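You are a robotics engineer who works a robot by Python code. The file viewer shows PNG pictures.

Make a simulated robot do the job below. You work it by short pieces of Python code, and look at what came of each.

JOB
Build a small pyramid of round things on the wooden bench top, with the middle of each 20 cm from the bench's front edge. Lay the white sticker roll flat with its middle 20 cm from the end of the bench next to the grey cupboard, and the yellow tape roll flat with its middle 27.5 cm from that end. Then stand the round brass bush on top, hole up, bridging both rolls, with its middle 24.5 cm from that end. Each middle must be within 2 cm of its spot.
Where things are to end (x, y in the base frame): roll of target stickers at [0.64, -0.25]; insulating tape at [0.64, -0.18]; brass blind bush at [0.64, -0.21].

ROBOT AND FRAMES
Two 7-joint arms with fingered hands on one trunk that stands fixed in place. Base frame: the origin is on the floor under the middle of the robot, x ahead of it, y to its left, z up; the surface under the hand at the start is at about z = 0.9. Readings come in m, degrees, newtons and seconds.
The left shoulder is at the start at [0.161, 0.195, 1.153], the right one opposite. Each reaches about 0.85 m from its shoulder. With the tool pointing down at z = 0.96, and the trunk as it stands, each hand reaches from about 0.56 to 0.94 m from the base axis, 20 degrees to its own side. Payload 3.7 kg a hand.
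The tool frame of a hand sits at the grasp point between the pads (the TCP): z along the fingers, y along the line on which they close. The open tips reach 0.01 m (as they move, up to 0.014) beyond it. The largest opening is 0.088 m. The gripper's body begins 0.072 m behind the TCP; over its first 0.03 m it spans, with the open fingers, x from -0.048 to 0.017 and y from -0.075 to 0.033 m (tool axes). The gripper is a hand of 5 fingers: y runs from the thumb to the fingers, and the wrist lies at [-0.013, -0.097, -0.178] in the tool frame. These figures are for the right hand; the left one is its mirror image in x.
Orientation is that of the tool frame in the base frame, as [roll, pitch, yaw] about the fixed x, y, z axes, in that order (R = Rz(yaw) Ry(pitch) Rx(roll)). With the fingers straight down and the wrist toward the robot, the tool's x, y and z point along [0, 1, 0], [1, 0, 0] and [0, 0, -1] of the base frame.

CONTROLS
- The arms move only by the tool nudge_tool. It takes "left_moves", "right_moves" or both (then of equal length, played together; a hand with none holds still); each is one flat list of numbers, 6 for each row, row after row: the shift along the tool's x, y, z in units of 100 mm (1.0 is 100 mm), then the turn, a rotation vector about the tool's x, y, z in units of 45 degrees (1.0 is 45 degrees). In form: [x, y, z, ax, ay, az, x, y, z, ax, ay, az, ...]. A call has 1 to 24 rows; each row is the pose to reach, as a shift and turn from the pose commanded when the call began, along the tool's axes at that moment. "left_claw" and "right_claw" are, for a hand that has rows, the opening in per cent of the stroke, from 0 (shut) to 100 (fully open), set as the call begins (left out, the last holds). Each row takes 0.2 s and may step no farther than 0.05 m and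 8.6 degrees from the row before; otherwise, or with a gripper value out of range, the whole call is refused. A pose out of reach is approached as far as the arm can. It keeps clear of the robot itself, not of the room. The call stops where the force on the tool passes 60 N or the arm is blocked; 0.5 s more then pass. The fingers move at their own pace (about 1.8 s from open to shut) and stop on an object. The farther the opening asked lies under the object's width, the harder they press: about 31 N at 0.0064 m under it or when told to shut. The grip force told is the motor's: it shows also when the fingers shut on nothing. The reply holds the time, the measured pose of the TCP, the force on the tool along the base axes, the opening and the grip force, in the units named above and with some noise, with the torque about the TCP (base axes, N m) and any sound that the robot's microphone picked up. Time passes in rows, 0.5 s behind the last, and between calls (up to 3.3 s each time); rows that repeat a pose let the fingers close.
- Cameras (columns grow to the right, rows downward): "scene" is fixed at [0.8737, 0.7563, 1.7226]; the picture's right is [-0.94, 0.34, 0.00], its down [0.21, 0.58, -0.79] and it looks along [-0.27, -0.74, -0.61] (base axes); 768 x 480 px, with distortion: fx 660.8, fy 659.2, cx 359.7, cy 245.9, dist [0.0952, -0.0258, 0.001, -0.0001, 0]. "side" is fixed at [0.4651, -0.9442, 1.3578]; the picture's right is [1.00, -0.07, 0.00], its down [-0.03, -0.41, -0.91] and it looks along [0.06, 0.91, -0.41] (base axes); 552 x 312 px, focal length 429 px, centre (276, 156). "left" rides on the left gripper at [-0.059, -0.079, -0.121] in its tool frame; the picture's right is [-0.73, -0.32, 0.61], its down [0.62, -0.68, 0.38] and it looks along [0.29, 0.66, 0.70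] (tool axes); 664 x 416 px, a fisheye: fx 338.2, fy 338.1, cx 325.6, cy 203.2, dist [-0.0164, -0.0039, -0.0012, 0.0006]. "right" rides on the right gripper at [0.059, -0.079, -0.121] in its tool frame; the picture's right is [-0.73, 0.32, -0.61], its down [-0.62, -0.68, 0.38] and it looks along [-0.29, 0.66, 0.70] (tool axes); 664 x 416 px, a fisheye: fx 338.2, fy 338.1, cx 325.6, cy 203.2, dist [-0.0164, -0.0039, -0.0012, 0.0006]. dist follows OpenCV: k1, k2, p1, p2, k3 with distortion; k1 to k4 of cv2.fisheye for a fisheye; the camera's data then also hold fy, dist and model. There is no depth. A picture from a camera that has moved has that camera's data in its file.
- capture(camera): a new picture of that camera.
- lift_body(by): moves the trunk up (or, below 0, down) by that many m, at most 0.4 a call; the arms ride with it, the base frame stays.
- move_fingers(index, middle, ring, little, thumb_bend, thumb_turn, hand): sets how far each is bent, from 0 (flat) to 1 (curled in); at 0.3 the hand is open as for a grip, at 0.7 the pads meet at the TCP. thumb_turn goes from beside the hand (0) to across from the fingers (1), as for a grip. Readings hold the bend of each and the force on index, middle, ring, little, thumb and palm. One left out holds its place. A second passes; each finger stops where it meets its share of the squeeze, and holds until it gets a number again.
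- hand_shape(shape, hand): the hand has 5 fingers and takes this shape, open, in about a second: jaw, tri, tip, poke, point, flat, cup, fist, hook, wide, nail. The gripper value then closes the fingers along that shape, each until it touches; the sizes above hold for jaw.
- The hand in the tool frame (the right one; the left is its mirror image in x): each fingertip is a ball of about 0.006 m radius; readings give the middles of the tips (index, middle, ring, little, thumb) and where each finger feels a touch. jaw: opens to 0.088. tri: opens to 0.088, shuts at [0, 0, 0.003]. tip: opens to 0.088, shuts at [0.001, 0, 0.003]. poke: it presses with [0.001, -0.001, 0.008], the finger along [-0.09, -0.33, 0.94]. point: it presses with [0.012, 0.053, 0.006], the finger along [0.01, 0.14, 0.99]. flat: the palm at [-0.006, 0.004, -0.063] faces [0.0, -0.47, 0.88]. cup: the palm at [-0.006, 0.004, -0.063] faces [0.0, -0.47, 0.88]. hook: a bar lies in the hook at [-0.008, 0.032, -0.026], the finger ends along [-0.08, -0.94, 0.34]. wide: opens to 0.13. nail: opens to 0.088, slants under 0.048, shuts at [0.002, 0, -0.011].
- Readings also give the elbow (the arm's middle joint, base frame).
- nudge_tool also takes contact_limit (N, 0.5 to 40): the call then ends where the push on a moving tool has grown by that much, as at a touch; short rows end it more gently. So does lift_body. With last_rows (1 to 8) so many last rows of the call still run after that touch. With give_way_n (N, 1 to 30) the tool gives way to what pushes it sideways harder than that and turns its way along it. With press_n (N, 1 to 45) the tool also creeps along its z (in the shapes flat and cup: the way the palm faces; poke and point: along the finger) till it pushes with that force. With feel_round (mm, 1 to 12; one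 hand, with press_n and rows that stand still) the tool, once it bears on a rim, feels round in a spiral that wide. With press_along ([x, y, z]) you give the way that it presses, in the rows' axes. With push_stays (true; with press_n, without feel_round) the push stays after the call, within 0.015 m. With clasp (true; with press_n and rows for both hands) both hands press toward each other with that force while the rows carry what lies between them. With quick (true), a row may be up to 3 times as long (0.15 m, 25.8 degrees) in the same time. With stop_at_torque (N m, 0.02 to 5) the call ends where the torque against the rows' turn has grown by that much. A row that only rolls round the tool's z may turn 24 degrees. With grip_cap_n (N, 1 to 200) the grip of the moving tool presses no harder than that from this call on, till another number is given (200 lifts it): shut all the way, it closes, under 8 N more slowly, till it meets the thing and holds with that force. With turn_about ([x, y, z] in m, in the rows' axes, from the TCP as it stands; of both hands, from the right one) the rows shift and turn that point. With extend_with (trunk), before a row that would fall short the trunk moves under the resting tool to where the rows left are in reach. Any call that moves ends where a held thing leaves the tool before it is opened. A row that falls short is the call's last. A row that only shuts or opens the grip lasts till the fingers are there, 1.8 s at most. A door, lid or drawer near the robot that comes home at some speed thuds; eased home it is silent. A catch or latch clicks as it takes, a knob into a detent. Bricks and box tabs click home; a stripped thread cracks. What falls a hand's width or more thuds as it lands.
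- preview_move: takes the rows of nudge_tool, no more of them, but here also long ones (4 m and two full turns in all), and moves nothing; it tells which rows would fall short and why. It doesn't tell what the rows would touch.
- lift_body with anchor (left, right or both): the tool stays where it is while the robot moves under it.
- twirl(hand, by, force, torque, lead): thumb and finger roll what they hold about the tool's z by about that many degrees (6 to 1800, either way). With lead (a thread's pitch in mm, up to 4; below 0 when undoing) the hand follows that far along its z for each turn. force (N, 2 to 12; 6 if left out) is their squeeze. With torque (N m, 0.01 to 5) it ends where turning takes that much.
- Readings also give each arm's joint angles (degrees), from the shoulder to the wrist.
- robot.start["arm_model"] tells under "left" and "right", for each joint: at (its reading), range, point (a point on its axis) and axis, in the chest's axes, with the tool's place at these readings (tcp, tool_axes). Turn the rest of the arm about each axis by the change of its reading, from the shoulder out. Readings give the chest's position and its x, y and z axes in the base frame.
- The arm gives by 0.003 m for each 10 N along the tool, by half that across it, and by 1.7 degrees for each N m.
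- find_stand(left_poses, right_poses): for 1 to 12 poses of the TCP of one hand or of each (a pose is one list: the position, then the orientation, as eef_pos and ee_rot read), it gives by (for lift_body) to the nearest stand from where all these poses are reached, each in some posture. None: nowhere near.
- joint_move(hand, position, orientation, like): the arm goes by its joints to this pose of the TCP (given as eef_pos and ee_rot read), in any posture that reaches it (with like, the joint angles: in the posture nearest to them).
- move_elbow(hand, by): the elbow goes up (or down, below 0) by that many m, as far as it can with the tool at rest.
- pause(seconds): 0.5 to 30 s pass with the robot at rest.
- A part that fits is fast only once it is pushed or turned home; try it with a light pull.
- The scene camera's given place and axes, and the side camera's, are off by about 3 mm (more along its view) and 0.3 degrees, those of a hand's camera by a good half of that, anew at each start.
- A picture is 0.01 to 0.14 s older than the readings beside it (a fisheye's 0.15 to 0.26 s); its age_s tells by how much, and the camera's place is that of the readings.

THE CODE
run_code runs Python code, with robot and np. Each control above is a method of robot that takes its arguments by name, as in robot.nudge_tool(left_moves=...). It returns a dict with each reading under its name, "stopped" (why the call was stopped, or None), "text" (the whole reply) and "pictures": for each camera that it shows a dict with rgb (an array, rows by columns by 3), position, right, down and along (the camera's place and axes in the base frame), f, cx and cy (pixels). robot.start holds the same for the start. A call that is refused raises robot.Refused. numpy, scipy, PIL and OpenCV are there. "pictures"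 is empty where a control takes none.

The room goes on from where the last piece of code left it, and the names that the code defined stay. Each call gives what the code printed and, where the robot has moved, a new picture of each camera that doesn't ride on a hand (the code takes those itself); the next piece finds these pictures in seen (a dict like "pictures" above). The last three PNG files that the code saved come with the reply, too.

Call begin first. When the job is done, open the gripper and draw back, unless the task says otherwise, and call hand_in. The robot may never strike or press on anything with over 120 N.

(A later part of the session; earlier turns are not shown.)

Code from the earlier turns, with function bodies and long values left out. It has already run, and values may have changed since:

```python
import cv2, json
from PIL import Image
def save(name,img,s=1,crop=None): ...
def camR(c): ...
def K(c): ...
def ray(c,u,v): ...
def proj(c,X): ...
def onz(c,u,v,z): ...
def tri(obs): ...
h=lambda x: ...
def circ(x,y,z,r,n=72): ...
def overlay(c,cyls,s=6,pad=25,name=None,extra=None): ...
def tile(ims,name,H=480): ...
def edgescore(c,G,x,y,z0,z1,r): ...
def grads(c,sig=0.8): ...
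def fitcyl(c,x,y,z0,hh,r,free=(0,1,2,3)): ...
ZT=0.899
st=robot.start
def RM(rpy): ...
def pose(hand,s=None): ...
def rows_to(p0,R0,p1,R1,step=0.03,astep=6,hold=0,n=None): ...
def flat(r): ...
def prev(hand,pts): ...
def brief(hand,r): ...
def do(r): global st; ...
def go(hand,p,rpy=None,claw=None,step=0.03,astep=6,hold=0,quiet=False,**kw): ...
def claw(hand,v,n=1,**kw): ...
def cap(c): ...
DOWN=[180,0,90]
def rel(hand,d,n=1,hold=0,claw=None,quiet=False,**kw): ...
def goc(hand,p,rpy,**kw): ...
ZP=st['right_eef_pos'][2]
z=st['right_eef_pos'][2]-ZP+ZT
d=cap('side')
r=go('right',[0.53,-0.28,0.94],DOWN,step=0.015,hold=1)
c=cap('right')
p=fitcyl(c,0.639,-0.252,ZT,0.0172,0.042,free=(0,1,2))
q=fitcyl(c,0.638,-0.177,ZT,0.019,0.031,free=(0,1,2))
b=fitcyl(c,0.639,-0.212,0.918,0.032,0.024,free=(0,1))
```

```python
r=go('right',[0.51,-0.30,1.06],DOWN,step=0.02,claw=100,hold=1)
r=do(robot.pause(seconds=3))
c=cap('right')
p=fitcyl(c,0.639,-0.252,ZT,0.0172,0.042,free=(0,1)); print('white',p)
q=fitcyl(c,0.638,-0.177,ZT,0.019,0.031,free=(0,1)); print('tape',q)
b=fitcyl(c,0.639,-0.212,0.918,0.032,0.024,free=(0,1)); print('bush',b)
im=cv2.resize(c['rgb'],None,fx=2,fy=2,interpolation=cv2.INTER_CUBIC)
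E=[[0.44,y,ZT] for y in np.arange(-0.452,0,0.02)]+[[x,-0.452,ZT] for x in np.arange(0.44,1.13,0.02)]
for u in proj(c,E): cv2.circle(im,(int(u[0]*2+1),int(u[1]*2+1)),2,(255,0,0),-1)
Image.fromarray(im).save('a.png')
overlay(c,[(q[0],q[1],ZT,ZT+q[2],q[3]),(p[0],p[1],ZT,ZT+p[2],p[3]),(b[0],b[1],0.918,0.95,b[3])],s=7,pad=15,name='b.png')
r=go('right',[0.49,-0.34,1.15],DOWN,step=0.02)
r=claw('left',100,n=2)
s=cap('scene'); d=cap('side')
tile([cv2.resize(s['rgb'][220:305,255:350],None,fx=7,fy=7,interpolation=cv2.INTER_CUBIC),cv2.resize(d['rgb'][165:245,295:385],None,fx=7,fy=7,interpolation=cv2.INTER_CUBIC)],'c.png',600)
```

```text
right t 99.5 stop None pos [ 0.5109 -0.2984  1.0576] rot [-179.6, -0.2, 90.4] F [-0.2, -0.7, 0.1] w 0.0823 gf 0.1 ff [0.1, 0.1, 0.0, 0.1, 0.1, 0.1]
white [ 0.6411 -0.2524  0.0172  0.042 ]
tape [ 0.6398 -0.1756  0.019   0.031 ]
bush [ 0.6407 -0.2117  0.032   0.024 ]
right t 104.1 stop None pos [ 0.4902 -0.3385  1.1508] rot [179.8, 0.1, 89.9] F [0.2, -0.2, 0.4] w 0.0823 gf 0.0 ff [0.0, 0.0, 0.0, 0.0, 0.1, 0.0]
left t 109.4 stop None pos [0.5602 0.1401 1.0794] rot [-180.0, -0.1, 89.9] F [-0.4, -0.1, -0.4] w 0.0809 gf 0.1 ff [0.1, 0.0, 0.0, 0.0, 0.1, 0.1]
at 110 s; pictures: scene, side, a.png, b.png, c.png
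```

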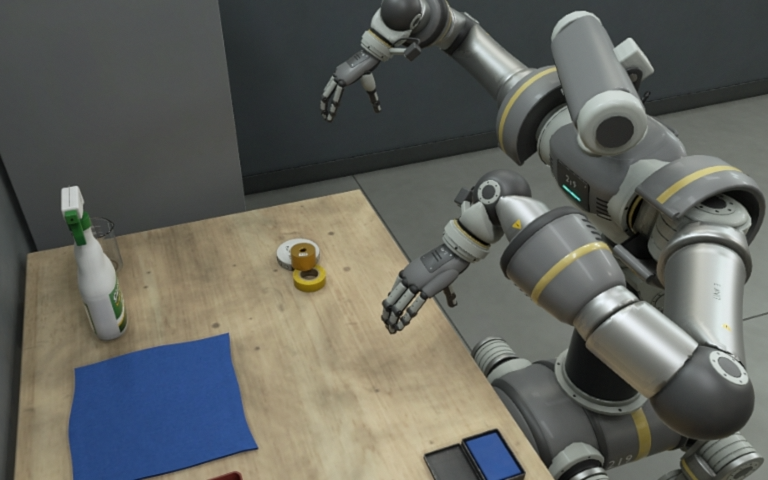

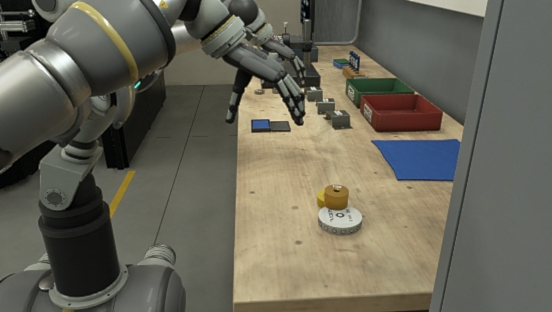

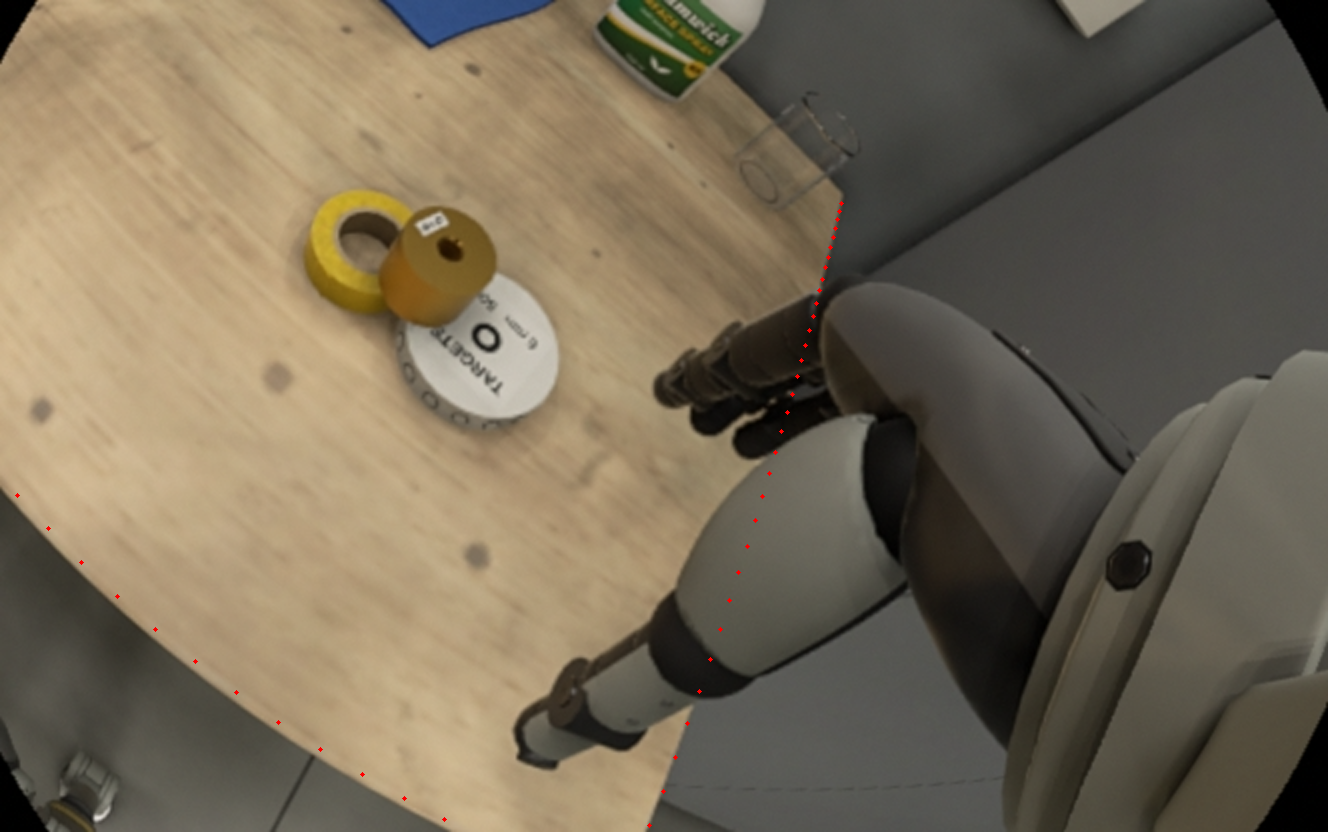

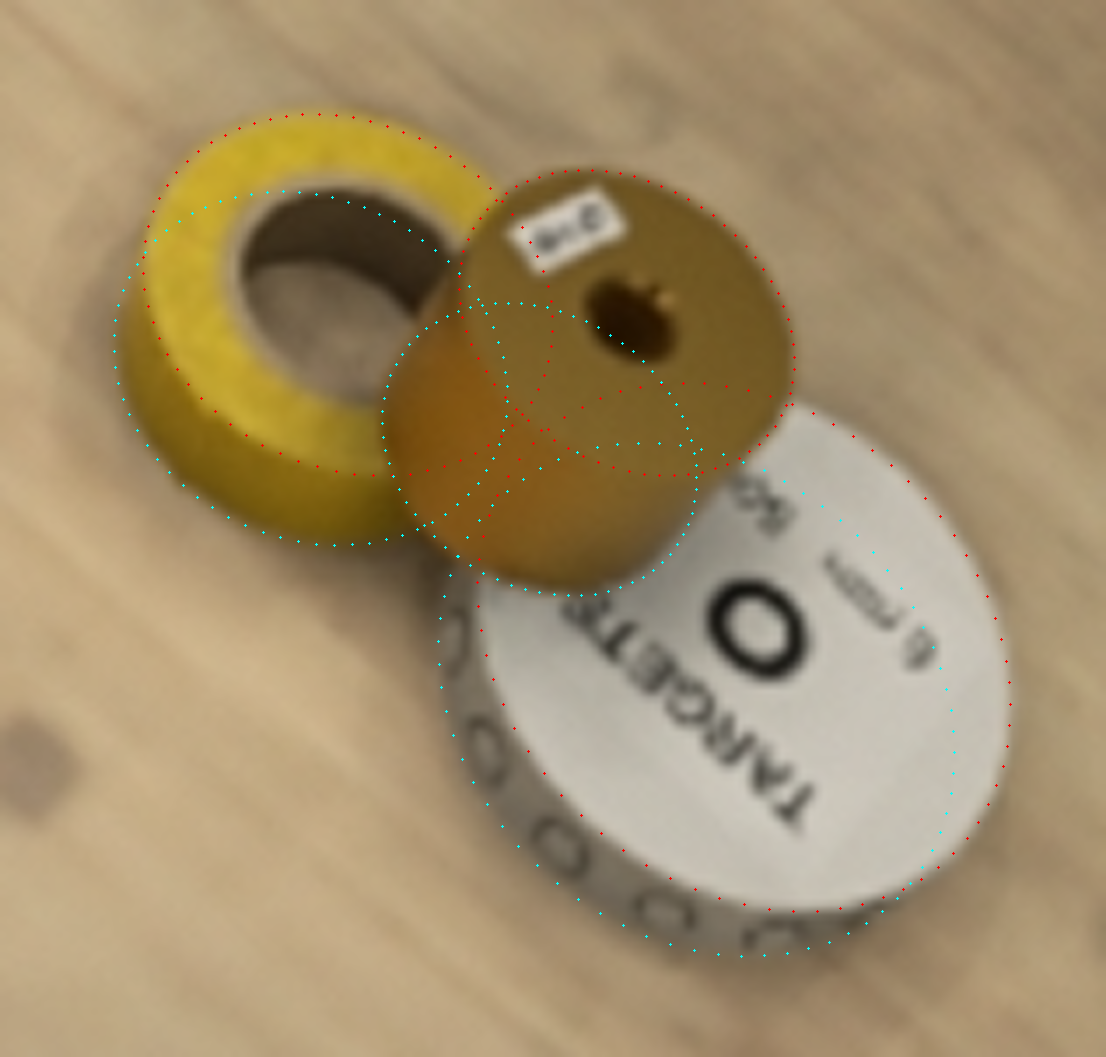

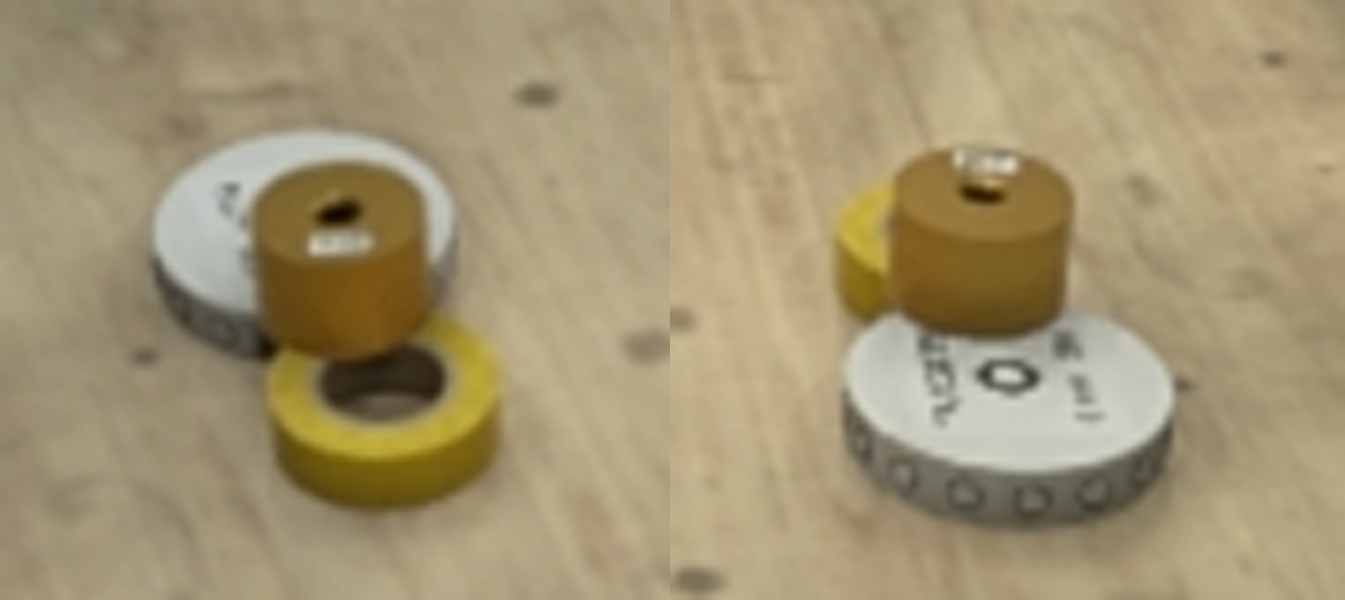

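Request:
hand_in()

```text
Handed in.
```

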